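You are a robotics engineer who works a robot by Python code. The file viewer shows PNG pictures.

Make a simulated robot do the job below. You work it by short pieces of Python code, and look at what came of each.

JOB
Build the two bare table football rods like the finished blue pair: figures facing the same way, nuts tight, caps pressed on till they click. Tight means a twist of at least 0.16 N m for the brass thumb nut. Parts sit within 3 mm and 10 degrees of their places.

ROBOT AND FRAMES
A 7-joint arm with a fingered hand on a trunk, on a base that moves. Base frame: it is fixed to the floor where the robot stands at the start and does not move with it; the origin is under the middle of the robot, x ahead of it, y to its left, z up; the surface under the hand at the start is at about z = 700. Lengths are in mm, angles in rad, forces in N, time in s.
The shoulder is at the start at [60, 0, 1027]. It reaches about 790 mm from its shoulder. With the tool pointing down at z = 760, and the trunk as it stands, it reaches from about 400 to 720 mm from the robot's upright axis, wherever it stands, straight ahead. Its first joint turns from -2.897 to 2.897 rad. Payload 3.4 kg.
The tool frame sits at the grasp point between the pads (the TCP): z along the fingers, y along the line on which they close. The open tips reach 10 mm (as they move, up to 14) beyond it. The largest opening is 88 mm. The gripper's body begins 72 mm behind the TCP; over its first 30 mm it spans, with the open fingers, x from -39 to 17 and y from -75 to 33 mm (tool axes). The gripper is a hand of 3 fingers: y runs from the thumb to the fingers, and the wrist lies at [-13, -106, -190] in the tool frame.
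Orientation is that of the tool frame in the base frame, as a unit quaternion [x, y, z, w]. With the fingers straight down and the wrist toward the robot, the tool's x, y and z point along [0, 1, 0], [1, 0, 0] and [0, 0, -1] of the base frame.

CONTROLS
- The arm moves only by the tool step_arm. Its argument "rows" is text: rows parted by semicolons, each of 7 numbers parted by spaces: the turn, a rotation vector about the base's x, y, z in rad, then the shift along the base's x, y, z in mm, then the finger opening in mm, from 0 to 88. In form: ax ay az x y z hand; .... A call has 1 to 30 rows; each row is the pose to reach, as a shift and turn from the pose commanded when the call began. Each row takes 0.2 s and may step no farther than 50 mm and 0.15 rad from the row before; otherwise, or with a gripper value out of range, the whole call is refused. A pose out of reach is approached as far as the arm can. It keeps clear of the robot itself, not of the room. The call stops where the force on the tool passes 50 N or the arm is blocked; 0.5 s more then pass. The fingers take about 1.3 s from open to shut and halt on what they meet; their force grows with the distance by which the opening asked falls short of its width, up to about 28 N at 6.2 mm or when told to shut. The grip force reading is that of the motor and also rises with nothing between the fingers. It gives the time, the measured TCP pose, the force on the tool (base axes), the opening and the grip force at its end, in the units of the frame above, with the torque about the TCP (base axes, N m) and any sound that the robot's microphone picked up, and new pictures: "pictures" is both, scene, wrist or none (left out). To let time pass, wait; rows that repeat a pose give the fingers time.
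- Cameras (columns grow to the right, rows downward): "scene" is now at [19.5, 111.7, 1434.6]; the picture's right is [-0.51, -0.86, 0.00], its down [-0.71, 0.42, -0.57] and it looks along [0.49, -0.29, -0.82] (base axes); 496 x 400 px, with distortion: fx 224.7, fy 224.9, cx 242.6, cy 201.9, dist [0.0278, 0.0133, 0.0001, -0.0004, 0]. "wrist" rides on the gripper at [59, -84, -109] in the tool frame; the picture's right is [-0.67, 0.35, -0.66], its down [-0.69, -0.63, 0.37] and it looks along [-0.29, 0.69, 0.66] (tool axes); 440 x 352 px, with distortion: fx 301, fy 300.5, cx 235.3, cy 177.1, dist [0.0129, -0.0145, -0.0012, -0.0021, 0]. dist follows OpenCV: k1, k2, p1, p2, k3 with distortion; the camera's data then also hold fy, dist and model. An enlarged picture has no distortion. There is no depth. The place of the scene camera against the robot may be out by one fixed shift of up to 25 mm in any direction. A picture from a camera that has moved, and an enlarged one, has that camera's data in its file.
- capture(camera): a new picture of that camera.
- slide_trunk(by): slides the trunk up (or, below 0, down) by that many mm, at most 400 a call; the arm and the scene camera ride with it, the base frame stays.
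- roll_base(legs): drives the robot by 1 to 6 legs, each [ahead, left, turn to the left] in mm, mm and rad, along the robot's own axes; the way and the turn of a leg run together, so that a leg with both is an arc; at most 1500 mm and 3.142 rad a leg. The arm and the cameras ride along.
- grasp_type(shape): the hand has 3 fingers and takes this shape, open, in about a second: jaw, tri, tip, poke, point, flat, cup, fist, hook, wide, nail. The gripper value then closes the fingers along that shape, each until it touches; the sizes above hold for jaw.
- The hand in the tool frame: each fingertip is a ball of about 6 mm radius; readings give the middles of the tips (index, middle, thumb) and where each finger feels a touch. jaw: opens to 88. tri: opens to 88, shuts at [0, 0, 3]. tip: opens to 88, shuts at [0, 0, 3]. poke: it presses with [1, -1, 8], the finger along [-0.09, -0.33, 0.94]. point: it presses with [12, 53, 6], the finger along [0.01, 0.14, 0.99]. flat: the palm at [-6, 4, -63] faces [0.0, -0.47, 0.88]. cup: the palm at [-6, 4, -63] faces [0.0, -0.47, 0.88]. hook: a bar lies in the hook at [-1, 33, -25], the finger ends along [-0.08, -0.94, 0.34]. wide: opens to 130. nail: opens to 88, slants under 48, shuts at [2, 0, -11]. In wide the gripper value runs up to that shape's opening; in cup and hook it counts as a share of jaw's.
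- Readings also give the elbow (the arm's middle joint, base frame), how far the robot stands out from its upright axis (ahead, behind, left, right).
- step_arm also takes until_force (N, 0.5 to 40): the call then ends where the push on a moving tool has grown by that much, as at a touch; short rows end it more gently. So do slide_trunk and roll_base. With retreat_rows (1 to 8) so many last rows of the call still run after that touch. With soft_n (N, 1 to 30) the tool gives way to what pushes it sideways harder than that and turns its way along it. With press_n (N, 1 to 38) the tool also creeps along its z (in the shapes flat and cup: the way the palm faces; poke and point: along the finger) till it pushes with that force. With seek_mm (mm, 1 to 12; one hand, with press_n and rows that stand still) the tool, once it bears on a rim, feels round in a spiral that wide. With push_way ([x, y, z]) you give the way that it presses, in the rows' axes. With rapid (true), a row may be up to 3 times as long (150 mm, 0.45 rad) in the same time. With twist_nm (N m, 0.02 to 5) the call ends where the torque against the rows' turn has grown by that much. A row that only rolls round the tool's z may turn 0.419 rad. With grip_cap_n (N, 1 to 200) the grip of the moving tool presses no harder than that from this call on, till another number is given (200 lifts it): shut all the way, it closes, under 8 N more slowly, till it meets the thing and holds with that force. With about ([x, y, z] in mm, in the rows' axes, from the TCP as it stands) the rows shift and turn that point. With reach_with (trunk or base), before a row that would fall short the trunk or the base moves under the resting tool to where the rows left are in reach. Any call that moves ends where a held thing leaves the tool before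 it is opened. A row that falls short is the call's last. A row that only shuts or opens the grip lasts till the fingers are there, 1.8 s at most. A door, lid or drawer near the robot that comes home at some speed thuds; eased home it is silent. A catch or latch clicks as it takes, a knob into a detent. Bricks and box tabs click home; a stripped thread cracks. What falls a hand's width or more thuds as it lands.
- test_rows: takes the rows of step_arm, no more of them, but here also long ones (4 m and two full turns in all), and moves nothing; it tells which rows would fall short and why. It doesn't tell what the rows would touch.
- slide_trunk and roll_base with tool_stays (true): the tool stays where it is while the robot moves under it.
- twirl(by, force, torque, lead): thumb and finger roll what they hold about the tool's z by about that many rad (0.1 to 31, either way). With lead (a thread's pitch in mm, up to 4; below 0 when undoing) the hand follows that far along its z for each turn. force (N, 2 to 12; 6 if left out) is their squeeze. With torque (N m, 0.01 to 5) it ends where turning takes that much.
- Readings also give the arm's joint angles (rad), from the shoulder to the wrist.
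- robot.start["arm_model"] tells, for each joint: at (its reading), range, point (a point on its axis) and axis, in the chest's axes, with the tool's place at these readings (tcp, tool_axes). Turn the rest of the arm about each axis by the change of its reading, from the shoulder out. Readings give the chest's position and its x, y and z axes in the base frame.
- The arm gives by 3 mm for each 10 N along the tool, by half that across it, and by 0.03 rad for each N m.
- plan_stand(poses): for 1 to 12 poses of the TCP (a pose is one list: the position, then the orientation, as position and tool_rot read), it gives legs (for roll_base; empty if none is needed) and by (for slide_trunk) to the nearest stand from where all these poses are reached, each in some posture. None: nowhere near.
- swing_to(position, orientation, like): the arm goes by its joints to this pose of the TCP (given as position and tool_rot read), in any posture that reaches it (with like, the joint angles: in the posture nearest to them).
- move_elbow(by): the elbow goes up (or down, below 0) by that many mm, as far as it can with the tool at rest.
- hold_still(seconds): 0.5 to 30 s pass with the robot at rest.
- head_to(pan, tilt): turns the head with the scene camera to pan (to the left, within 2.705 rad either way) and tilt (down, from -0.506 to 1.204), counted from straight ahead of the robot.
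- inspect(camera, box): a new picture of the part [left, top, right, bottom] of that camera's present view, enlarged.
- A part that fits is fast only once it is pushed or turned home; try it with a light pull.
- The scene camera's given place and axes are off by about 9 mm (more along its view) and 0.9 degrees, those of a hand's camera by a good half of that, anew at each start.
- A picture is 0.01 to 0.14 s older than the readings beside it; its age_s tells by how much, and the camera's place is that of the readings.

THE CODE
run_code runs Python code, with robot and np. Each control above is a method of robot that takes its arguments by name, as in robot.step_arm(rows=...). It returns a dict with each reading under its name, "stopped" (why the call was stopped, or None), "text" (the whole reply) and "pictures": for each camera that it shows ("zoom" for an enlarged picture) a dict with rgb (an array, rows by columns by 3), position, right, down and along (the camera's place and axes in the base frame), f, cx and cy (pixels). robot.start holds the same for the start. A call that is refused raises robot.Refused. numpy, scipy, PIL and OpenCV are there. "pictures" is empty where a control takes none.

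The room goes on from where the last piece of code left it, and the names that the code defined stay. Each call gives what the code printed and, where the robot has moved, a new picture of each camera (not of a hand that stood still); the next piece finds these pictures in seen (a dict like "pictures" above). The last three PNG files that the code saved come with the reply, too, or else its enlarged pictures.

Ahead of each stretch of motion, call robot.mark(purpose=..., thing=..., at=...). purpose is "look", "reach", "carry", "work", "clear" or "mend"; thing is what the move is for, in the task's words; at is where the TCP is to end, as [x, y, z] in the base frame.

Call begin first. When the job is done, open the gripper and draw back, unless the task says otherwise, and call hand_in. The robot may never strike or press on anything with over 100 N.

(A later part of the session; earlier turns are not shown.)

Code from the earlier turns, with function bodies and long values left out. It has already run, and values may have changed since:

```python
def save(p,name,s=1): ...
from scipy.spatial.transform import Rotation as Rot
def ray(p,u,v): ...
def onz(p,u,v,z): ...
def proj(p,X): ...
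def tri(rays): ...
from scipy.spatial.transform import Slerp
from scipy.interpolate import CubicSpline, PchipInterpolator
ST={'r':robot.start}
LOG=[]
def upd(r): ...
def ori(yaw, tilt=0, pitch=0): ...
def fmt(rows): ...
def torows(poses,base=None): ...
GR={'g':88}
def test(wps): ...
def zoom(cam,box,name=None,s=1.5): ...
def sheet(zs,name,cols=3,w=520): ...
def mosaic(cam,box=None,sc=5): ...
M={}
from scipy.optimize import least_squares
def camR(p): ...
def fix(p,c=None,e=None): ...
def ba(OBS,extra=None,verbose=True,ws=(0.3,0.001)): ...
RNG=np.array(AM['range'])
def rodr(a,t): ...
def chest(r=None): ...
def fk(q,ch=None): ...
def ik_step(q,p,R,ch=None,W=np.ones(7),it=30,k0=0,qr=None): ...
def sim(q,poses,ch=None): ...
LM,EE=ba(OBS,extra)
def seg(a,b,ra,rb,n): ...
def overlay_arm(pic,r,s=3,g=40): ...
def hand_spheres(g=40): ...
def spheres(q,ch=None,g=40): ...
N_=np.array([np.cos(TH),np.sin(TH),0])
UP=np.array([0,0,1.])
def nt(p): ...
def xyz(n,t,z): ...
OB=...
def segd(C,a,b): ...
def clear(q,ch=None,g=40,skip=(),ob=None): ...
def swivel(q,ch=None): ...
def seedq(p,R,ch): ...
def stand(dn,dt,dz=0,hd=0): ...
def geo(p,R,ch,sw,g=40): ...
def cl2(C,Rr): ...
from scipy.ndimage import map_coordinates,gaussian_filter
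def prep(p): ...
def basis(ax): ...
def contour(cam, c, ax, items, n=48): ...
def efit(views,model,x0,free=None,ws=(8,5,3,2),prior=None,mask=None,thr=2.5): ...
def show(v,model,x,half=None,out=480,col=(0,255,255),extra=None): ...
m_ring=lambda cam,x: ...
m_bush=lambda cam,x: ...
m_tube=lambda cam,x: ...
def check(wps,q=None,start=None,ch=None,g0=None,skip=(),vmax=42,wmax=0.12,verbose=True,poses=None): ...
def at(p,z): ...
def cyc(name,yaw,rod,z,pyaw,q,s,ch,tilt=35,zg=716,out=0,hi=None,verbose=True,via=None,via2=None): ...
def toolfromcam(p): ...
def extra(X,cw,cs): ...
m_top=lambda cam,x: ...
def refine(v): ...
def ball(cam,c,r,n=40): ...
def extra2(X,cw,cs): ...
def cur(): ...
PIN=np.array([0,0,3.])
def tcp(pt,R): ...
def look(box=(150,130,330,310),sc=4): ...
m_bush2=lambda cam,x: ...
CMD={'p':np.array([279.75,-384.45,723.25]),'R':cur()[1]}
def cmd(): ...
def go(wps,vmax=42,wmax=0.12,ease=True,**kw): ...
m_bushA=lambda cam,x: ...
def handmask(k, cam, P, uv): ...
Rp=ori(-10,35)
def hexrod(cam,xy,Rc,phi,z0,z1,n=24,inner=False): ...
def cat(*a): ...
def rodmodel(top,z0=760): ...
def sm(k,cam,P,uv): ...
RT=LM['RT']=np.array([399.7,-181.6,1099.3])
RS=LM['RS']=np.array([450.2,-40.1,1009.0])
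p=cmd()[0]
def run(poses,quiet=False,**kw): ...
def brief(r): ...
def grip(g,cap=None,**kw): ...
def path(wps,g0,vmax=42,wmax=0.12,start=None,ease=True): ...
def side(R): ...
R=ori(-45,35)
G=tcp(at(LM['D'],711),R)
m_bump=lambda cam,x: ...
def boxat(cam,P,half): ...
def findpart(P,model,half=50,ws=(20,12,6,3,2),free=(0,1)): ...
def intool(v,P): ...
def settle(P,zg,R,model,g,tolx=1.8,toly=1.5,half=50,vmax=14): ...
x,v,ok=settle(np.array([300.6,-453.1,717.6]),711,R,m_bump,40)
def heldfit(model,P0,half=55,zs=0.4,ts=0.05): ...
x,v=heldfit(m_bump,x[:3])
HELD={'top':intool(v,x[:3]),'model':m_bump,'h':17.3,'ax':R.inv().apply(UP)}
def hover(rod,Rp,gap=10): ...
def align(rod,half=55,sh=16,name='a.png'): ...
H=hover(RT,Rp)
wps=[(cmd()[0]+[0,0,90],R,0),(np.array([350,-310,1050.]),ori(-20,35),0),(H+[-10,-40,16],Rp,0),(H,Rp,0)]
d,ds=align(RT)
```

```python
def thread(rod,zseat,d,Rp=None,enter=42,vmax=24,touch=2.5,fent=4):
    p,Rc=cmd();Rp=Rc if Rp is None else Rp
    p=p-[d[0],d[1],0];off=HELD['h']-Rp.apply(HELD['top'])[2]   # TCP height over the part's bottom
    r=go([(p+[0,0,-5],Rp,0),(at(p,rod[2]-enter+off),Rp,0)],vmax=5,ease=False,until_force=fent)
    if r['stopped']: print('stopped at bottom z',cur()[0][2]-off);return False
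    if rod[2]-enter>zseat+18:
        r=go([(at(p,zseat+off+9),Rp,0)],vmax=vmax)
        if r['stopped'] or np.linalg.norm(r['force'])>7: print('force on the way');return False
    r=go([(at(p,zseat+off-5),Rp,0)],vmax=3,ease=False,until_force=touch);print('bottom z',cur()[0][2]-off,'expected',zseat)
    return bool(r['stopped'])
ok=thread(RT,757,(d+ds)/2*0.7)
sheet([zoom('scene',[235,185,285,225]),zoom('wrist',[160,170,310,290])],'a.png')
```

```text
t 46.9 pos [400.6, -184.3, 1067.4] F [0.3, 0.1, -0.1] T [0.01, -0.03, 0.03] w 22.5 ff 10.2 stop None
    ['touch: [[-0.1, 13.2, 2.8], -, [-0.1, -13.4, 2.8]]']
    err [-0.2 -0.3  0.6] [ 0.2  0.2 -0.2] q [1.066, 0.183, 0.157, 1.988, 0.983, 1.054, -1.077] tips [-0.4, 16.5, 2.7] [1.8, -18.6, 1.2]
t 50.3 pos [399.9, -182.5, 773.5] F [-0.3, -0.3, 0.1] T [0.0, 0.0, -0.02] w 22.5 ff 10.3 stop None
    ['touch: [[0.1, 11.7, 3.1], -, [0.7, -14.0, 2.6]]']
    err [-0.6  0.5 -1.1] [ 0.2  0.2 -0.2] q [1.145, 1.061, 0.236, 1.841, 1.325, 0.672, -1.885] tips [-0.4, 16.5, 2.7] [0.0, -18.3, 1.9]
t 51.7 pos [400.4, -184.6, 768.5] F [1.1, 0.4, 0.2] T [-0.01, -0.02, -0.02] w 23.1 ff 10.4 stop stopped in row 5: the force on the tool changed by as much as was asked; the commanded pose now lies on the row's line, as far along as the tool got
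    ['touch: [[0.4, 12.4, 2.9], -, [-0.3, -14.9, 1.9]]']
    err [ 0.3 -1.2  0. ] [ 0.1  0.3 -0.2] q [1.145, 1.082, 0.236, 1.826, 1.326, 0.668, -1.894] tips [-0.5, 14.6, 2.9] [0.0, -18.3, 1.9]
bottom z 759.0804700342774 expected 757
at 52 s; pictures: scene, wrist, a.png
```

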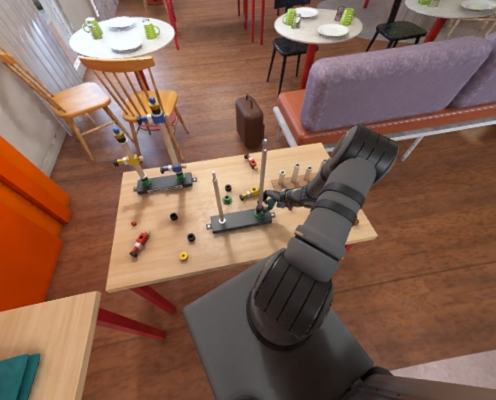

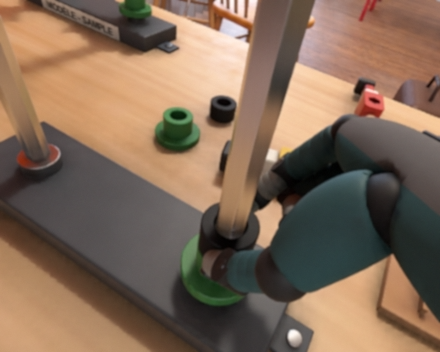

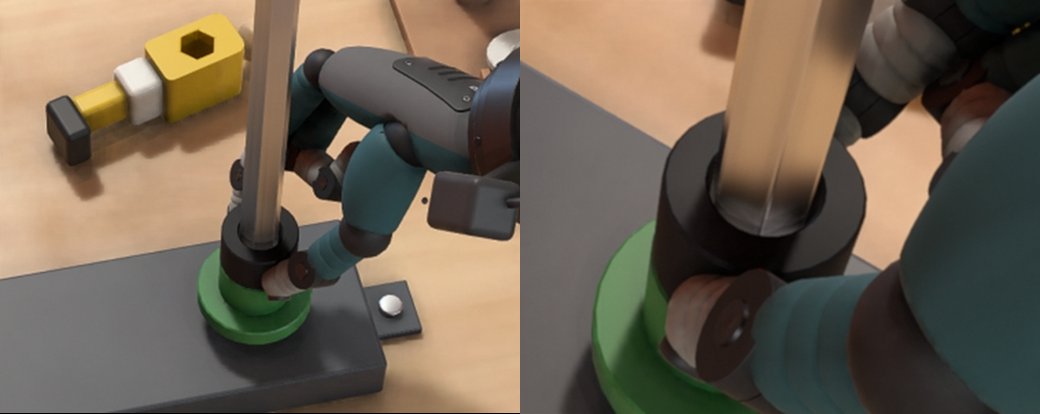

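```python
m_wash=lambda cam,x:contour(cam,x[:3],[x[3],x[4],1],[('c',17.8,0,'all'),('c',8.0,0,'all'),('c',17.8,-3.2,'front')])
m_washF=lambda cam,x:contour(cam,x[:3],[x[3],x[4],1],[('c',x[5],0,'all'),('c',x[6],0,'all'),('c',x[5],-x[7],'front')])
ims=[];WA={}
for n in ('wa1','wa2','wa3','wa4'):
    t0=N_*0.3 if n in('wa1','wa4') else N_*0
    x,e=efit([M['w3'],M['s3']],m_washF,[*LM[n],t0[0],t0[1],17.8,8,3.2],ws=(8,5,3,2));WA[n]=x
    print(n,x[:3],nt(x[:3]),'tilt n,t',np.degrees(np.arctan(nt(np.array([x[3],x[4],0]))[:2])),x[5:],e);ims+=[show(M['w3'],m_washF,x),show(M['s3'],m_washF,x)]
sheet(ims,'a.png',4,400)
c3=fix(M['w3'])
for n,uv in dict(r1a=(202,598),r1b=(297,601),r2a=(482,612),r2b=(572,617),r3a=(743,627),r3b=(826,631),r4a=(985,641),r4b=(1061,645),r1aback=(258,492),r2bback=(596,516)).items(): print(n,nt(onz(c3,*uv,714.5)))
for yaw in (-75,-80,-85):
    R=ori(yaw,35);G=tcp(at(LM['wa3'],716.8),R)
    q,s=check([(cmd()[0]+side(Rp)*45+[0,0,25],Rp,44),(xyz(470,-220,810),ori(-50,35),46),(G+[0,0,30],R,46),(G,R,46)],start=cmd())
    q,s=check([(G+[0,0,90],R,30),(np.array([380,-310,1030.]),ori(-30,35),30),(H+[-10,-40,16],Rp,30),(H,Rp,30)],q,s)
```

```text
wa1 [ 447.4 -353.1  716.9] [ 539.3 -184.4  716.9] tilt n,t [15.4 -1.7] [18.   7.6  3. ] (0.26, 239, 248)
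wa2 [ 409.7 -392.4  719. ] [ 516.8 -234.1  719. ] tilt n,t [-0.3 -0.2] [17.9  7.8  2.8] (0.25, 240, 248)
wa3 [ 397.6 -450.   719. ] [ 524.5 -292.3  719. ] tilt n,t [-0.2 -0.2] [18.   7.8  2.8] (0.23, 236, 248)
wa4 [ 392.8 -507.9  717.9] [ 539.2 -348.5  717.9] tilt n,t [18.2  2.1] [18.   7.5  3. ] (0.24, 238, 248)
r1a [ 497.9 -164.7  714.5]
r1b [ 498.6 -184.2  714.5]
r2a [ 498.3 -224.2  714.5]
r2b [ 498.3 -244.4  714.5]
r3a [ 498.1 -284.2  714.5]
r3b [ 498.4 -304.2  714.5]
r4a [ 497.9 -343.8  714.5]
r4b [ 498.  -363.4  714.5]
r1aback [ 537.5 -165.2  714.5]
r2bback [ 537.3 -245.8  714.5]
n 15 clear (-0.7, 'RT', 32, 0) margin 0.47 err 0.0 dq 0.24 sw -9 q [1.21, 1.36, 0.14, 1.35, 2.4, 0.43, -2.04]
n 17 clear (16.9, 'RT', 40, 16) margin 0.47 err 0.0 dq 0.50 sw -3 q [1.36, 0.1, 0.46, 1.91, 0.9, 1.13, -0.92]
n 15 clear (-0.4, 'RT', 32, 0) margin 0.25 err 0.0 dq 0.26 sw -6 q [1.14, 1.34, 0.09, 1.4, 2.62, 0.45, -2.11]
n 17 clear (16.9, 'RT', 40, 16) margin 0.25 err 0.0 dq 0.55 sw -4 q [1.44, 0.11, 0.55, 1.91, 0.89, 1.12, -0.91]
n 16 clear (-0.5, 'RT', 32, 0) margin 0.05 err 0.0 dq 0.25 sw -2 q [1.07, 1.32, 0.03, 1.43, 2.81, 0.48, -2.16]
n 18 clear (16.9, 'RT', 40, 17) margin 0.04 err 0.0 dq 0.49 sw -86 q [2.04, 1.31, 1.91, 1.91, 2.38, -1.04, -2.87]
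at 52 s; pictures: a.png
```

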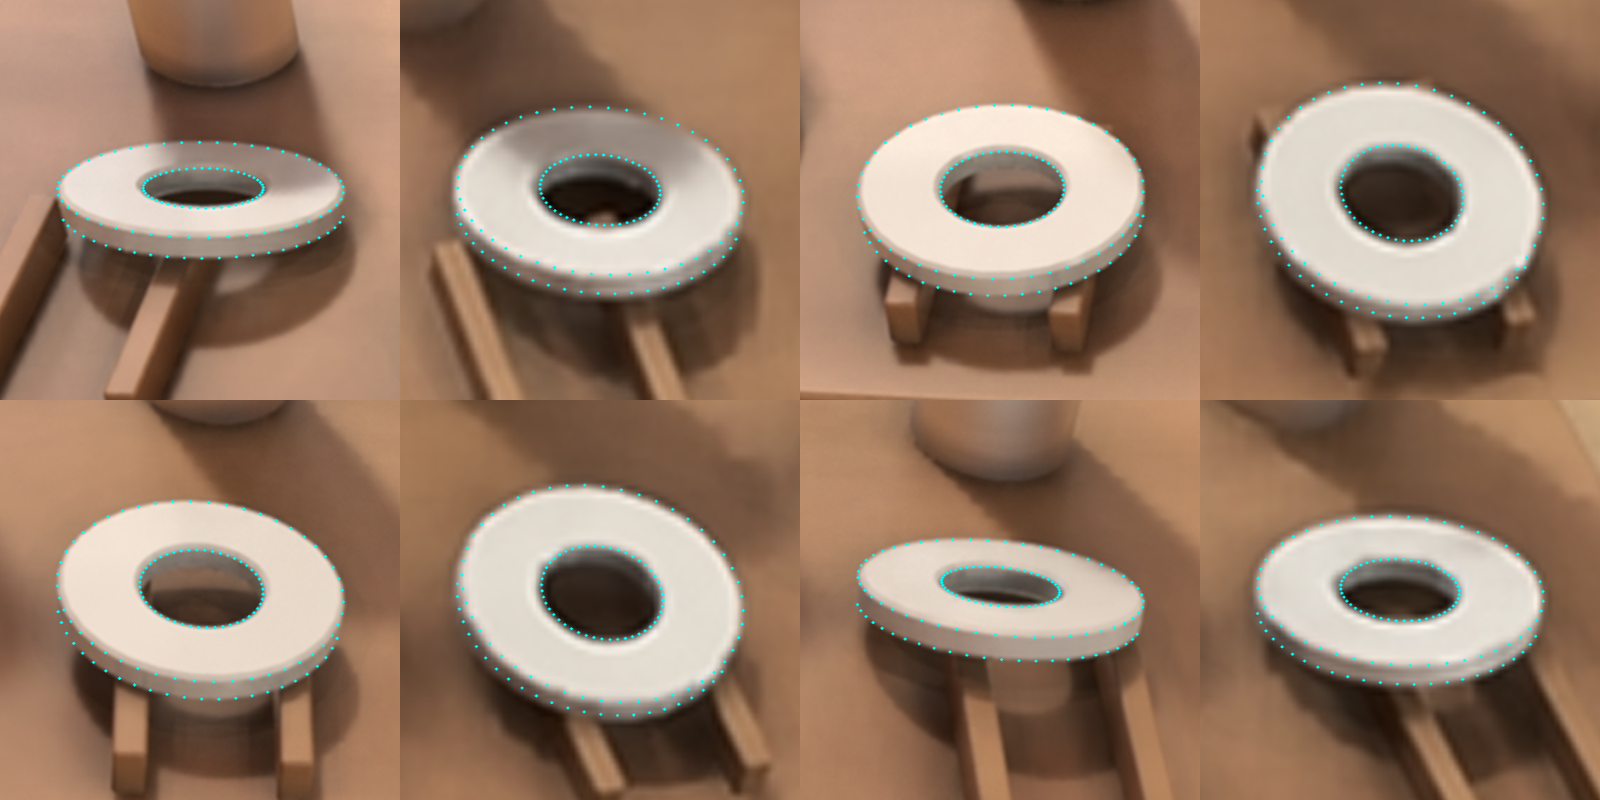

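```python
for n in WA: LM[n]=WA[n][:3].copy()
def iksw(p,R,sw,qs,ch=None):
    ch=ch if ch is not None else chest();Rm=R.as_matrix()
    def res(q):
        pp,RR,P,A=fk(q,ch);return np.r_[(pp-p),Rot.from_matrix(RR@Rm.T).as_rotvec()*300,(swivel(q,ch)-sw)*2]
    s=least_squares(res,np.clip(qs,RNG[:,0]+1e-3,RNG[:,1]-1e-3),bounds=(RNG[:,0],RNG[:,1]),max_nfev=60);return s.x,np.linalg.norm(s.fun)
def jpath(qs,gs,vmax=42,wmax=0.12,qmax=0.16,ch=None,start=None):
    # rows from a smooth joint path; the small model offset at the start is blended out
    qs=np.array(qs,float);c=np.r_[0,np.cumsum(np.linalg.norm(np.diff(qs,axis=0),axis=1)+1e-4)];f=PchipInterpolator(c,qs);s=np.linspace(0,c[-1],200);Q=f(s)
    F=[fk(q,ch) for q in Q];P=np.array([x[0] for x in F]);RR=Rot.from_matrix([x[1] for x in F])
    d=np.maximum.reduce([np.linalg.norm(np.diff(P,axis=0),axis=1)/vmax,(RR[1:]*RR[:-1].inv()).magnitude()/wmax,np.abs(np.diff(Q,axis=0)).max(1)/qmax]);L=np.r_[0,np.cumsum(d+1e-9)]
    w=np.r_[0.3,0.7,np.ones(max(0,int(np.ceil(L[-1]-2.2)))),0.7,0.38,0.12];ss=np.interp(np.cumsum(w)/w.sum()*L[-1],L,s)
    p0,r0=start if start is not None else cmd();dp=p0-P[0];dr=(r0*RR[0].inv()).as_rotvec();out=[]
    for x in ss:
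        p,R,_,_=fk(f(x),ch);k=max(0,1-x/c[1]);out.append((p+dp*k,Rot.from_rotvec(dr*k)*Rot.from_matrix(R),float(np.interp(x,c,gs))))
    return out
def ik_step(q,p,R,ch=None,W=np.ones(7),it=30,lam=2e-4):
    q=np.array(q,float)
    for _ in range(it):
        pp,RR,P,A=fk(q,ch);e=np.r_[(p-pp)/1000,Rot.from_matrix(R@RR.T).as_rotvec()*0.3]
        if np.linalg.norm(e)<2e-5: break
        J=np.vstack([np.cross(A,(pp-P)/1000).T,A.T*0.3]);Wi=1/W
        dq=Wi*(J.T@np.linalg.solve((J*Wi)@J.T+lam*np.eye(6),e))
        q=np.clip(q+dq*min(1,0.04/np.abs(dq).max()),RNG[:,0],RNG[:,1])
    return q,np.linalg.norm(e)*1000
qn=np.array(ST['r']['joint angles'])
OB.update({n:(at(LM[n],708),LM[n]-[0,0,6],11) for n in ('t1','t2','t3','t4')})
q1,e1=iksw(cmd()[0]+side(Rp)*50+[0,0,35],Rp,swivel(qn),qn)
for yaw in (-95,-105):
  for sw in (-10,0,15):
    R=ori(yaw,35);G=tcp(at(LM['wa3'],717.3),R)
    q2,e2=iksw(G+[0,0,40],R,sw,[1.0,1.3,0,1.4,0.2,-0.5,0.7]);print(yaw,sw,q2.round(2).tolist(),round(e2,2))
    ps=jpath([qn,q1,q2],[44,44,46]);print('   low',min(p[0][2] for p in ps),np.array([nt(p[0]) for p in ps[4::3]]).round().tolist())
    q,s=check(None,poses=ps[4:],q=sim(qn,ps[:4])[-1][0])
```

```text
-95 -10 [1.12, 1.18, 0.17, 1.59, 0.15, -0.48, 0.58] 0.0
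   low 743.3737703934096 [[433.0, -104.0, 796.0], [426.0, -141.0, 776.0], [440.0, -186.0, 756.0], [466.0, -229.0, 744.0], [496.0, -264.0, 745.0], [519.0, -289.0, 757.0]]
n 18 clear (38.7, 'RT', 8, 17) margin 0.00 err 4.3 dq 0.58 sw 39 q [0.45, 1.33, -0.62, 1.59, 2.86, 0.52, -1.36]
-95 0 [0.97, 1.16, -0.0, 1.59, 0.06, -0.47, 0.83] 0.0
   low 736.4906111463283 [[429.0, -104.0, 795.0], [417.0, -142.0, 774.0], [424.0, -190.0, 752.0], [448.0, -235.0, 738.0], [483.0, -271.0, 739.0], [517.0, -291.0, 755.0]]
n 18 clear (40.8, 't3', 32, 17) margin 0.61 err 0.0 dq 0.42 sw -54 q [1.64, 1.45, 0.81, 1.59, 0.37, -0.62, -0.35]
-95 15 [0.76, 1.19, -0.25, 1.59, -0.08, -0.47, 1.21] 0.0
   low 724.9315792034115 [[427.0, -102.0, 795.0], [405.0, -138.0, 775.0], [395.0, -184.0, 751.0], [405.0, -232.0, 732.0], [435.0, -273.0, 725.0], [483.0, -295.0, 738.0], [521.0, -293.0, 758.0]]
n 20 clear (40.8, 't3', 32, 19) margin 0.70 err 0.0 dq 0.34 sw -44 q [1.54, 1.36, 0.68, 1.59, 0.35, -0.58, -0.16]
-105 -10 [1.05, 1.17, 0.17, 1.59, 0.5, -0.55, 0.44] 0.0
   low 746.6012299925856 [[441.0, -105.0, 799.0], [446.0, -140.0, 781.0], [463.0, -180.0, 762.0], [485.0, -221.0, 749.0], [506.0, -259.0, 747.0], [521.0, -288.0, 757.0]]
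n 18 clear (12.3, 'RT', 11, 17) margin 0.00 err 1.9 dq 0.44 sw 59 q [0.18, 1.51, -0.87, 1.6, 2.86, 0.41, -0.86]
-105 0 [0.9, 1.16, -0.0, 1.59, 0.45, -0.5, 0.64] 0.0
   low 739.2020173244975 [[439.0, -105.0, 798.0], [437.0, -140.0, 779.0], [448.0, -181.0, 757.0], [468.0, -224.0, 742.0], [493.0, -263.0, 741.0], [518.0, -289.0, 755.0]]
n 18 clear (12.3, 'RT', 11, 17) margin 0.00 err 0.8 dq 0.56 sw 59 q [0.18, 1.51, -0.87, 1.6, 2.86, 0.41, -0.86]
-105 15 [0.69, 1.19, -0.25, 1.59, 0.33, -0.43, 1.0] 0.0
   low 725.444918237737 [[435.0, -103.0, 798.0], [422.0, -135.0, 779.0], [418.0, -173.0, 756.0], [427.0, -215.0, 735.0], [449.0, -255.0, 725.0], [487.0, -285.0, 736.0], [521.0, -292.0, 758.0]]
n 20 clear (45.8, 't3', 32, 19) margin 0.79 err 0.0 dq 0.31 sw -31 q [1.33, 1.27, 0.5, 1.59, 0.52, -0.67, 0.07]
at 52 s; pictures: none, as the robot has not moved
```

```python
def release(thing,g=42):
    p,Rc=cmd();robot.mark(purpose='clear',thing=thing,at=[float(v) for v in p+side(Rc)*45+[0,0,25]]);return grip(g,quiet=True)
release('black bumper')
R=ori(-80,35);G=tcp(at(LM['wa3'],717.5),R)
wps=[(cmd()[0]+side(Rp)*45+[0,0,20],Rp,44),(xyz(470,-220,790),ori(-45,35),48),(G+[0,0,22],R,50)]
ps=path(wps,42,wmax=0.1)
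q,s=check(None,poses=ps[3:],q=sim(ST['r']['joint angles'],ps[:3])[-1][0]);check([(G,R,48)],q,s)
robot.mark(purpose='reach',thing='white washer',at=[float(v) for v in G])
r=run(ps)
x,v=findpart(LM['wa3'],m_wash,half=55,ws=(14,7,3,2));save(show(v,m_wash,x),'a.png')
```

```text
n 14 clear (33.1, 't3', 32, 13) margin 0.25 err 0.0 dq 0.20 sw -6 q [1.15, 1.26, 0.1, 1.47, 2.62, 0.44, -2.12]
n 2 clear (33.1, 't3', 32, 1) margin 0.24 err 0.0 dq 0.05 sw -6 q [1.14, 1.33, 0.09, 1.4, 2.62, 0.45, -2.12]
t 57.2 pos [396.9, -450.1, 743.6] F [0.4, 0.1, -0.3] T [0.0, -0.02, -0.06] w 47.6 ff 0.1 stop None
    err [ 0.6 -0.6  1.4] [ 0.1  0.1 -0.1] q [1.141, 1.257, 0.091, 1.457, 2.606, 0.431, -2.094] tips [0.4, 29.8, 3.1] [-0.7, -30.3, 1.2]
found [ 395.9 -450.   719. ] shift [-1.7 -0.   0. ] (0.48, 59, 122)
at 57 s; pictures: scene, wrist, a.png
```

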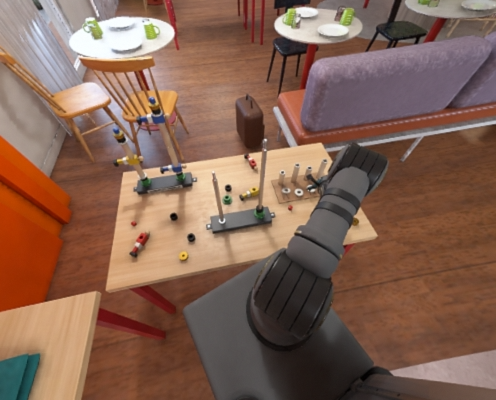

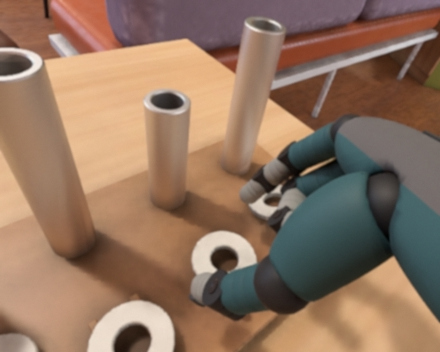

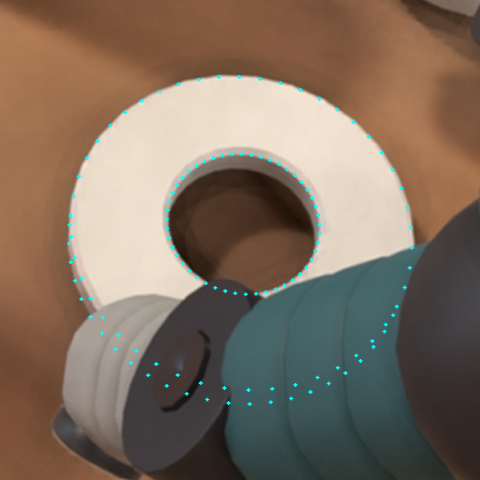

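```python
def ringm(P,ro,ri): return lambda cam,d:contour(cam,np.array(P)-d[:3],UP,[('c',ro,0,'all'),('c',ri,0,'all')])
def locate(v,models,ws=(12,6,3,2),sig=1.0):
    mod=lambda cam,d:cat(*[m(cam,d) for m in models])
    d,e=efit([v],mod,[0,0,0.],ws=ws,mask=handmask,prior=lambda d:d/sig);pw,Rw=toolfromcam(v)
    print('cam shift',d,e,'| seen tcp',pw+d,'reading',np.array(ST['r']['position']),'cam',pw,'cmd',CMD['p']);return pw+d,d,mod
v=mosaic('wrist',[60,0,310,352],3)
pt,d,mod=locate(v,[ringm(LM['t3'],11,8.2),ringm(LM['t4'],11,8.2),ringm(LM['wa2'],17.9,7.8),ringm(LM['wa3'],17.9,7.8)])
save(show(v,mod,d,out=900),'a.png')
```

```text
cam shift [ 2.1  0.  -0.5] (0.42, 283, 390) | seen tcp [ 398.2 -451.6  742.6] reading [ 396.9 -450.1  743.6] cam [ 396.1 -451.6  743.1] cmd [ 395.9 -450.3  742. ]
at 57 s; pictures: a.png
```

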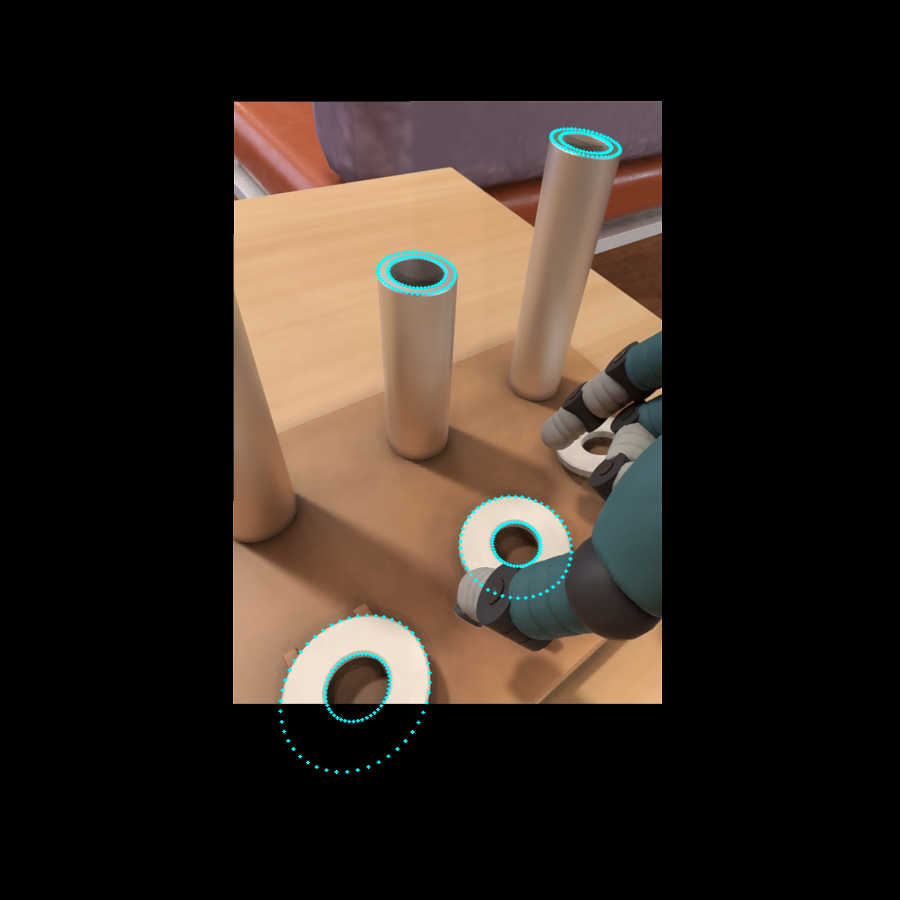

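```python
r=go([(G+[-1.5,1.6,-0.2],R,46)],vmax=10)
v=mosaic('wrist',[60,0,310,352],3)
pt,d,mod=locate(v,[ringm(LM['t3'],11,8.2),ringm(LM['t4'],11,8.2),ringm(LM['wa2'],17.9,7.8),ringm(LM['wa3'],17.9,7.8)])
def offs(pt,P,R):
    tips=np.array(ST['r']['fingertips']);d=np.array(P)-(pt+R.apply([0,0,2.6]));print('part - pinch: across %.1f along %.1f height %.1f'%(-side(R)@d,R.apply([0,1,0])@d,d[2]));return d
d=offs(pt,at(LM['wa3'],717.5),R)
save(v,'a.png')
```

```text
t 58.6 pos [394.1, -448.9, 721.6] F [0.2, 0.0, 0.0] T [0.01, 0.03, -0.01] w 46.7 ff 0.1 stop None
    err [-1.2 -0.5  1.1] [ 0.4 -0.1 -0.3] q [1.129, 1.332, 0.073, 1.403, 2.611, 0.456, -2.091] tips [-0.2, 28.7, 2.8] [-0.7, -30.3, 1.2]
cam shift [ 2.9 -0.2  0.1] (0.34, 241, 390) | seen tcp [ 395.4 -449.6  720.2] reading [ 394.1 -448.9  721.6] cam [ 392.4 -449.4  720.1] cmd [ 394.4 -448.7  719.8]
part - pinch: across 0.7 along 0.8 height -0.6
at 59 s; pictures: scene, wrist, a.png
```

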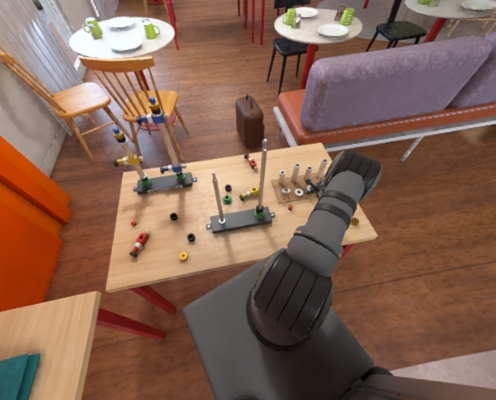

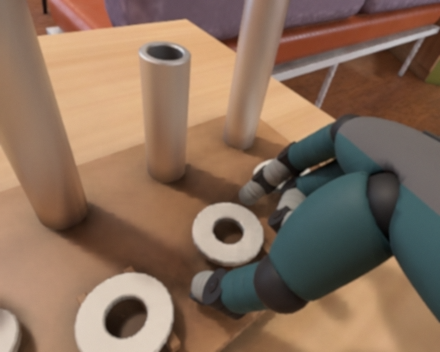

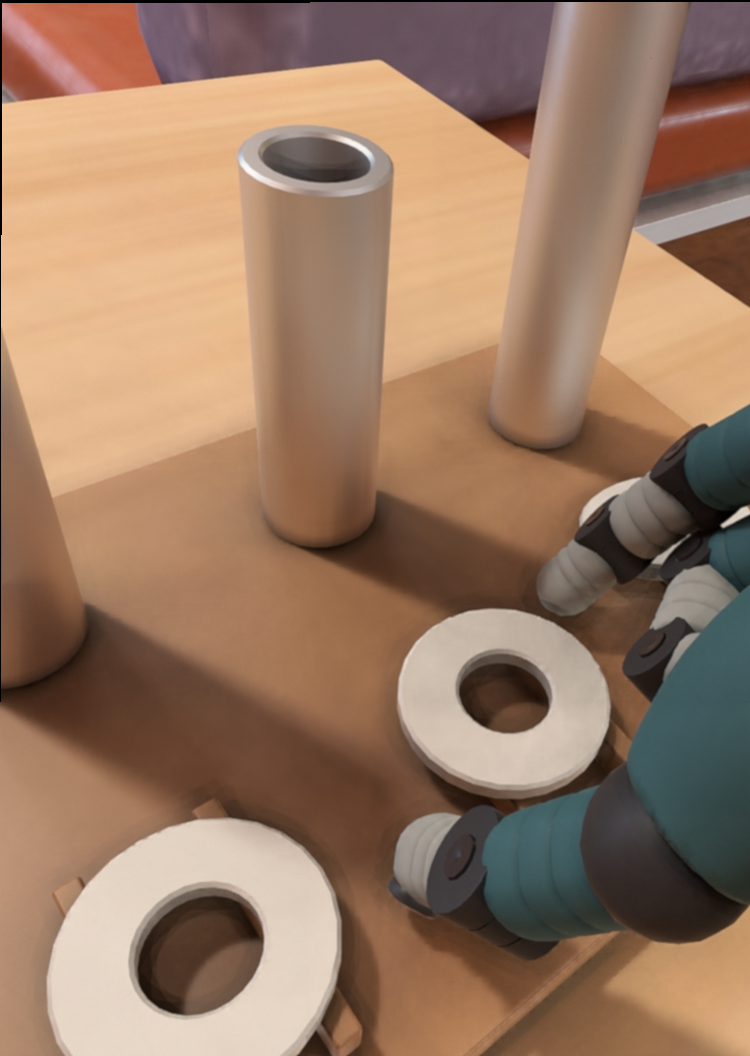

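```python
r=grip(0,cap=8)
P0=at(LM['wa3'],719)-[2.9,0,0]
x,v=heldfit(m_wash,P0,ts=0.2);save(show(v,m_wash,x,out=600),'a.png')
```

```text
t 60.0 pos [394.0, -449.1, 721.5] F [0.2, 0.0, 0.4] T [-0.04, 0.02, -0.01] w 30.3 ff 7.8 stop None
    ['mean force: [-0.09, -0.01, 0.03]', 'touch: [[-0.4, 16.6, 3.1], -, [0.0, -16.6, 2.1]]']
    err [-1.2 -0.7  0.9] [ 0.4 -0.1 -0.3] q [1.129, 1.332, 0.073, 1.401, 2.611, 0.456, -2.091] tips [1.0, 20.8, 3.5] [0.2, -20.8, 1.8]
held [ 394.9 -448.7  720. ] tilt [-0.1 -0.4] (0.46, 85, 128) tool [ 2.3 -0.5  1.4]
at 60 s; pictures: scene, wrist, a.png
```

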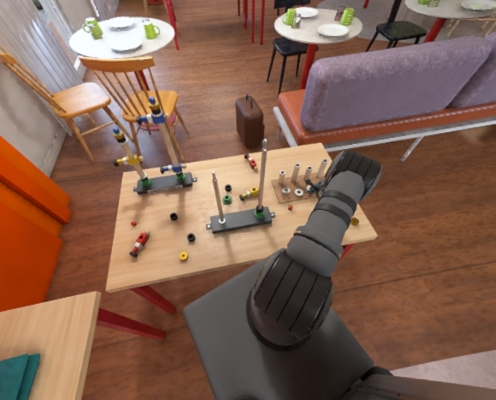

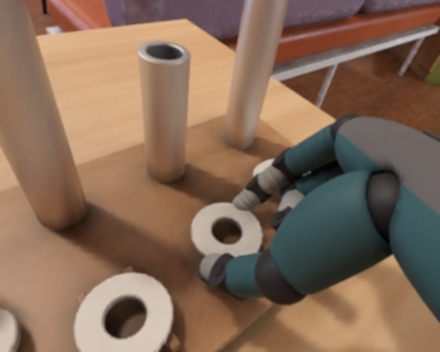

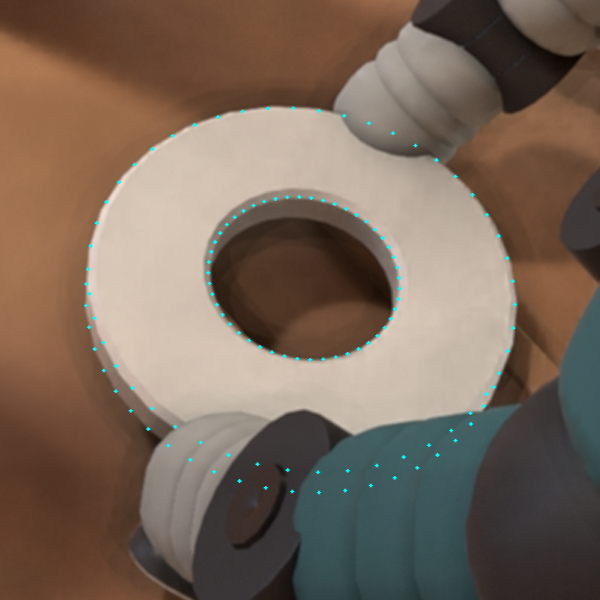

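```python
HELD={'top':intool(v,x[:3]),'model':m_wash,'h':3.0,'ax':R.inv().apply(UP)}
H=hover(RT,Rp,gap=12)
wps=[(cmd()[0]+[-3,0,35],R,0),(xyz(480,-255,840),ori(-42,35),0),(xyz(440,-150,1050),ori(-15,35),0),(H+[-6,-40,16],Rp,0),(H,Rp,0)]
check(wps,start=cmd(),g0=30)
robot.mark(purpose='carry',thing='white washer onto the tall rod',at=[float(v) for v in at(RT,780)])
r=go(wps)
d,ds=align(RT)
```

```text
n 19 clear (4.8, 'RT', 40, 18) margin 0.25 err 0.0 dq 0.32 sw -1 q [1.11, 0.1, 0.2, 1.92, 0.93, 1.14, -0.95]
t 64.3 pos [400.5, -184.7, 1115.9] F [-0.2, -0.6, 0.3] T [-0.05, 0.01, -0.01] w 28.6 ff 8.1 stop None
    ['touch: [[1.0, 16.5, 2.8], -, [-0.2, -17.3, 2.3]]']
    err [ 0.8 -0.1  2.3] [-0.2  0.  -0.4] q [1.168, 0.103, 0.26, 1.916, 0.922, 1.136, -0.939] tips [0.3, 19.3, 2.8] [0.2, -20.8, 1.8]
in tool [ 2.1 -0.4  1.1] was [ 2.3 -0.5  1.4] tips mid -0.8 tilt [-2.7  4.6] (0.31, 76, 130)
bottom - rod tip (by arm) [ 0.9 -0.7 14.5]
by scene [ 0.9 -1.4 13.5] (0.38, 84, 126)
at 64 s; pictures: scene, wrist, a.png
```

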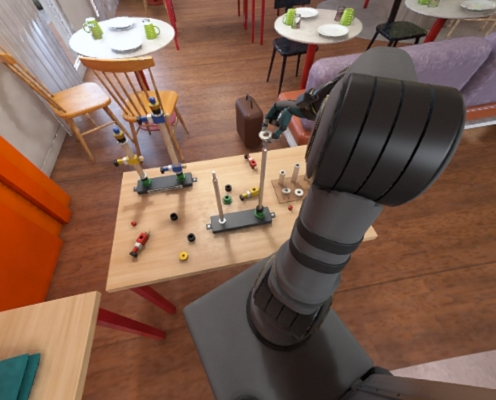

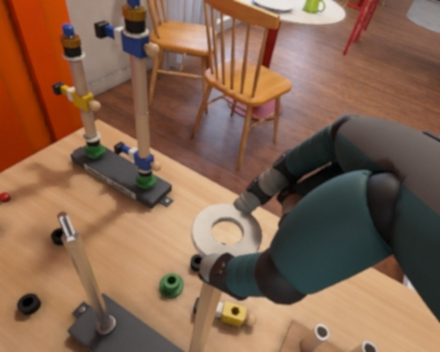

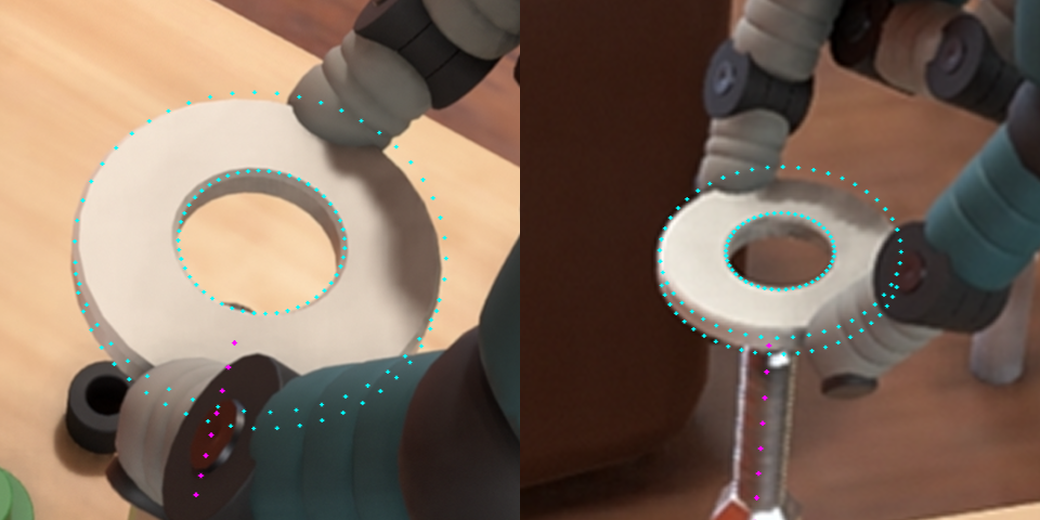

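```python
p,Rc=cur();P0=p+Rc.apply(HELD['top']);v=look(boxat('wrist',P0,58));s=mosaic('scene',boxat('scene',P0,18),6)
def score(v,model,x):
    cam=fix(v);P,T=model(cam,x);uv=proj(cam,P);t=proj(cam,P+T*0.05)-uv;t/=np.linalg.norm(t,axis=1)[:,None]+1e-12;nn=np.c_[-t[:,1],t[:,0]];im=prep(v)
    f=lambda Q:np.stack([map_coordinates(im[...,c],[Q[:,1],Q[:,0]],order=1,mode='nearest') for c in range(3)],-1)
    g=np.linalg.norm(f(uv+1.2*nn)-f(uv-1.2*nn),axis=1);ok=handmask(0,cam,P,uv);return float(np.sqrt(g[ok]).mean())
def multifit(v,model,P0,tilts,sp=1.0):
    out=[]
    for a in tilts:
        x,e=efit([v],model,[*P0,a[0],a[1]],ws=(8,4,2),mask=handmask,prior=lambda x:(x[:3]-P0)/sp);out.append((score(v,model,x),x,e))
    out.sort(key=lambda o:-o[0]);return out[0]
tl=[np.tan(np.radians(k))*side(Rc)[:2] for k in (-20,-10,0,10,20)]
a=multifit(v,m_wash,toolfromcam(v)[0]+Rc.apply(HELD['top']),tl);b=multifit(s,m_wash,P0,tl)
for o in (a,b): print(round(o[0],2),o[1][:3]-RT,np.degrees(np.arctan(o[1][3:])),o[2])
sheet([show(v,m_wash,a[1]),show(s,m_wash,b[1])],'a.png')
```

```text
4.42 [ 2.3 -0.1 15.4] [-0.2 -0.2] (0.4, 81, 128)
9.09 [-0.2 -0.2 17.2] [0.3 0.2] (0.25, 92, 128)
at 64 s; pictures: a.png
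```

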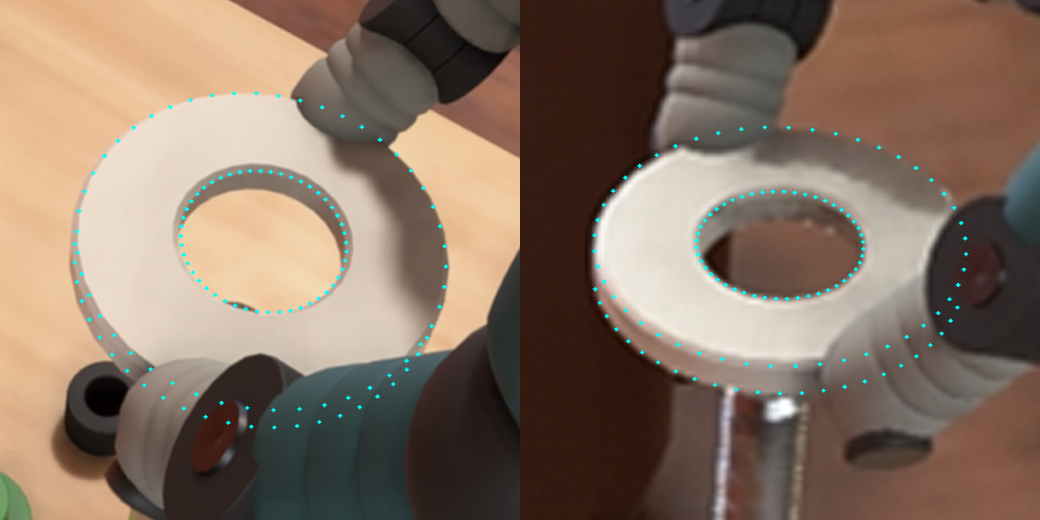

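```python
HELD['ax']=Rc.inv().apply(UP)
ok=thread(RT,776,np.array([0.3,-0.4]),touch=2)
sheet([zoom('scene',[235,185,285,225]),zoom('wrist',[160,170,310,290])],'a.png')
```

```text
t 67.0 pos [400.3, -184.8, 1060.0] F [0.9, -0.3, -0.3] T [-0.03, 0.02, 0.03] w 28.5 ff 7.9 stop None
    ['touch: [[-0.3, 16.1, 3.4], -, [0.0, -16.5, 2.1]]']
    err [ 0.8 -0.3 -0.2] [-0.1  0.1 -0.3] q [1.159, 0.19, 0.257, 2.004, 0.976, 1.026, -1.087] tips [0.3, 19.3, 2.8] [0.2, -20.8, 1.8]
t 70.4 pos [398.2, -183.6, 787.7] F [0.9, -1.3, 0.2] T [-0.01, -0.01, 0.01] w 28.1 ff 8.0 stop None
    ['touch: [[-0.1, 18.2, 2.8], -, [0.2, -16.9, 1.8]]']
    err [-0.7 -0.1  0. ] [-0.   0.1 -0.2] q [1.229, 1.03, 0.318, 1.878, 1.248, 0.621, -1.847] tips [-0.1, 20.1, 2.6] [0.2, -20.8, 1.8]
t 72.0 pos [399.1, -183.5, 779.6] F [-0.1, 0.0, 2.3] T [0.01, -0.03, 0.01] w 28.3 ff 7.9 stop stopped in row 5: the force on the tool changed by as much as was asked; the commanded pose now lies on the row's line, as far along as the tool got
    ['touch: [[-0.3, 16.6, 3.1], -, [0.7, -16.9, 1.6]]']
    err [0.2 0.1 0. ] [-0.  -0.1 -0.2] q [1.227, 1.059, 0.316, 1.857, 1.25, 0.618, -1.861] tips [-0.1, 20.1, 2.6] [0.2, -20.8, 1.8]
bottom z 776.891737004267 expected 776
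at 72 s; pictures: scene, wrist, a.png
```

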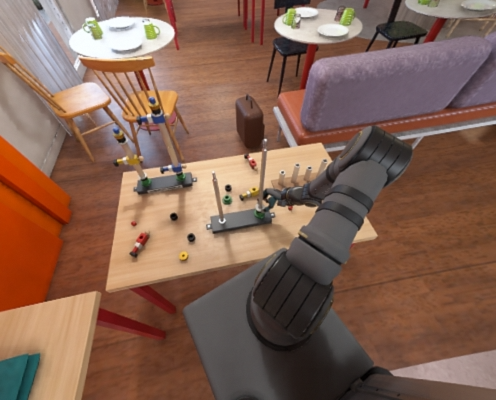

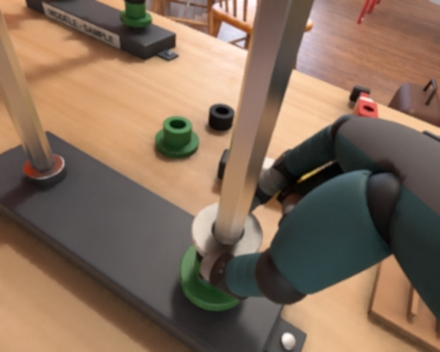

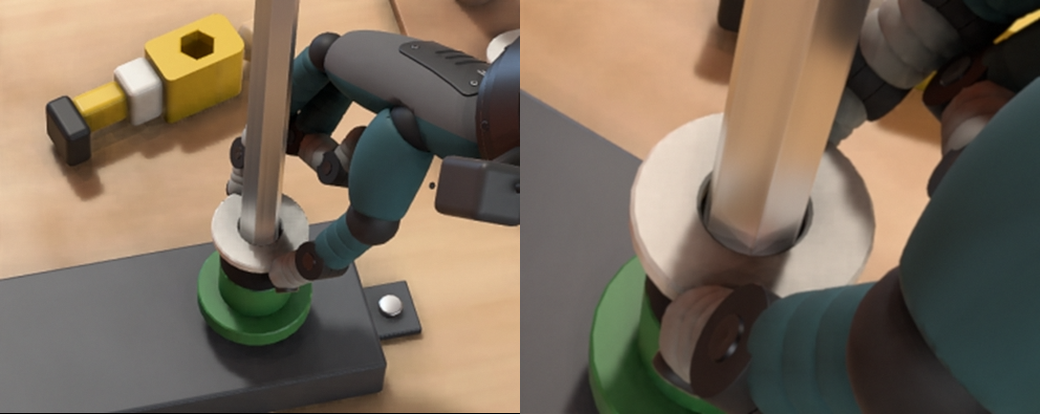

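```python
OB['stand']=(xyz(437,-75,705),xyz(437,147,705),30)
OB['stackT']=(at(RT,735),at(RT,770),22)
def simwps(wps,q=None,start=None,g0=42,nskip=0,ch=None,skip=(),**kw):
    ps=path(wps,g0,start=start or cmd(),**kw);q=np.array(ST['r']['joint angles']) if q is None else q
    if nskip: q=sim(q,ps[:nskip],ch)[-1][0]
    return check(None,poses=ps[nskip:],q=q,ch=ch,skip=skip)
Rp=ori(-10,35)
for yaw,tilt in ((-35,-40),(-45,-40),(-45,-45),(-55,-45)):
    print(yaw,tilt);R=ori(yaw,tilt);G=tcp(at(LM['g1'],718.5),R);Rs=ori(-35,tilt)
    q,s=simwps([(cmd()[0]+side(Rp)*45+[0,0,25],Rp,44),(xyz(375,-75,930),ori(-15,20),44),(xyz(385,60,1040),ori(-25,-15),44),(xyz(480,110,1060),ori(yaw+5,tilt+5),44),(G+[0,0,250],R,46),(G+[0,0,26],R,46)],nskip=3)
    q,s=simwps([(G,R,40)],q,s)
    Hs=tcp(at(RS,1039),Rs)
    q,s=simwps([(G+[0,0,200],R,30),(xyz(490,100,1050),ori(-38,tilt),30),(Hs,Rs,30)],q,s)
    q,s=simwps([(at(Hs,752),Rs,30)],q,s,skip=('RS','stand'))
```

```text
-35 -40
n 22 clear (11.4, 'RT', 36, 4) margin 0.00 err 22.5 dq 0.40 sw 41 q [2.63, -1.47, 2.49, 1.2, -0.41, 0.68, 1.11]
n 2 clear (53.2, 'RS', 15, 0) margin 0.00 err 44.2 dq 0.13 sw 36 q [2.7, -1.47, 2.57, 1.13, -0.55, 0.71, 1.21]
n 13 clear (27.1, 'RS', 32, 12) margin 0.00 err 19.9 dq 0.12 sw 16 q [2.2, -0.41, 2.4, 1.87, -0.74, 1.08, 1.02]
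n 10 clear (111.9, 'stackT', 40, 8) margin 0.00 err 0.1 dq 0.14 sw 36 q [2.33, -1.29, 2.57, 1.66, -0.54, 0.63, 1.42]
-45 -40
n 22 clear (7.8, 'RT', 36, 4) margin 0.00 err 35.6 dq 0.42 sw 35 q [2.74, -1.47, 2.57, 1.0, -0.42, 0.91, 1.14]
n 2 clear (55.0, 'RS', 13, 1) margin 0.00 err 85.3 dq 0.05 sw 35 q [2.77, -1.47, 2.57, 0.94, -0.43, 0.92, 1.17]
n 13 clear (27.1, 'RS', 32, 12) margin 0.00 err 62.9 dq 0.14 sw 17 q [2.16, -0.43, 2.36, 1.87, -0.72, 1.07, 1.0]
n 10 clear (111.9, 'stackT', 40, 8) margin 0.00 err 0.1 dq 0.13 sw 36 q [2.33, -1.29, 2.57, 1.66, -0.54, 0.63, 1.42]
-45 -45
n 23 clear (9.7, 'RT', 36, 4) margin 0.00 err 73.8 dq 0.41 sw 35 q [2.76, -1.47, 2.57, 0.9, -0.45, 1.03, 1.11]
n 2 clear (62.9, 'RS', 13, 0) margin 0.00 err 119.9 dq 0.04 sw 34 q [2.78, -1.47, 2.57, 0.84, -0.46, 1.03, 1.13]
n 13 clear (26.7, 'RS', 32, 12) margin 0.00 err 99.1 dq 0.14 sw 19 q [2.17, -0.49, 2.37, 1.83, -0.72, 1.12, 0.97]
n 10 clear (112.5, 'stackT', 40, 8) margin 0.00 err 0.1 dq 0.13 sw 37 q [2.32, -1.34, 2.57, 1.58, -0.51, 0.73, 1.35]
-55 -45
n 24 clear (10.0, 'RT', 36, 4) margin 0.00 err 128.8 dq 0.41 sw 33 q [2.85, -1.47, 2.57, 0.66, -0.37, 1.25, 1.1]
n 2 clear (54.0, 'mT', 49, 1) margin 0.00 err 169.5 dq 0.03 sw 33 q [2.86, -1.47, 2.57, 0.62, -0.37, 1.24, 1.13]
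n 13 clear (26.7, 'RS', 32, 12) margin 0.00 err 151.0 dq 0.19 sw 19 q [2.18, -0.48, 2.38, 1.83, -0.73, 1.13, 0.97]
n 10 clear (112.5, 'stackT', 40, 8) margin 0.00 err 0.1 dq 0.13 sw 37 q [2.32, -1.34, 2.57, 1.58, -0.51, 0.73, 1.35]
at 72 s; pictures: none, as the robot has not moved
```

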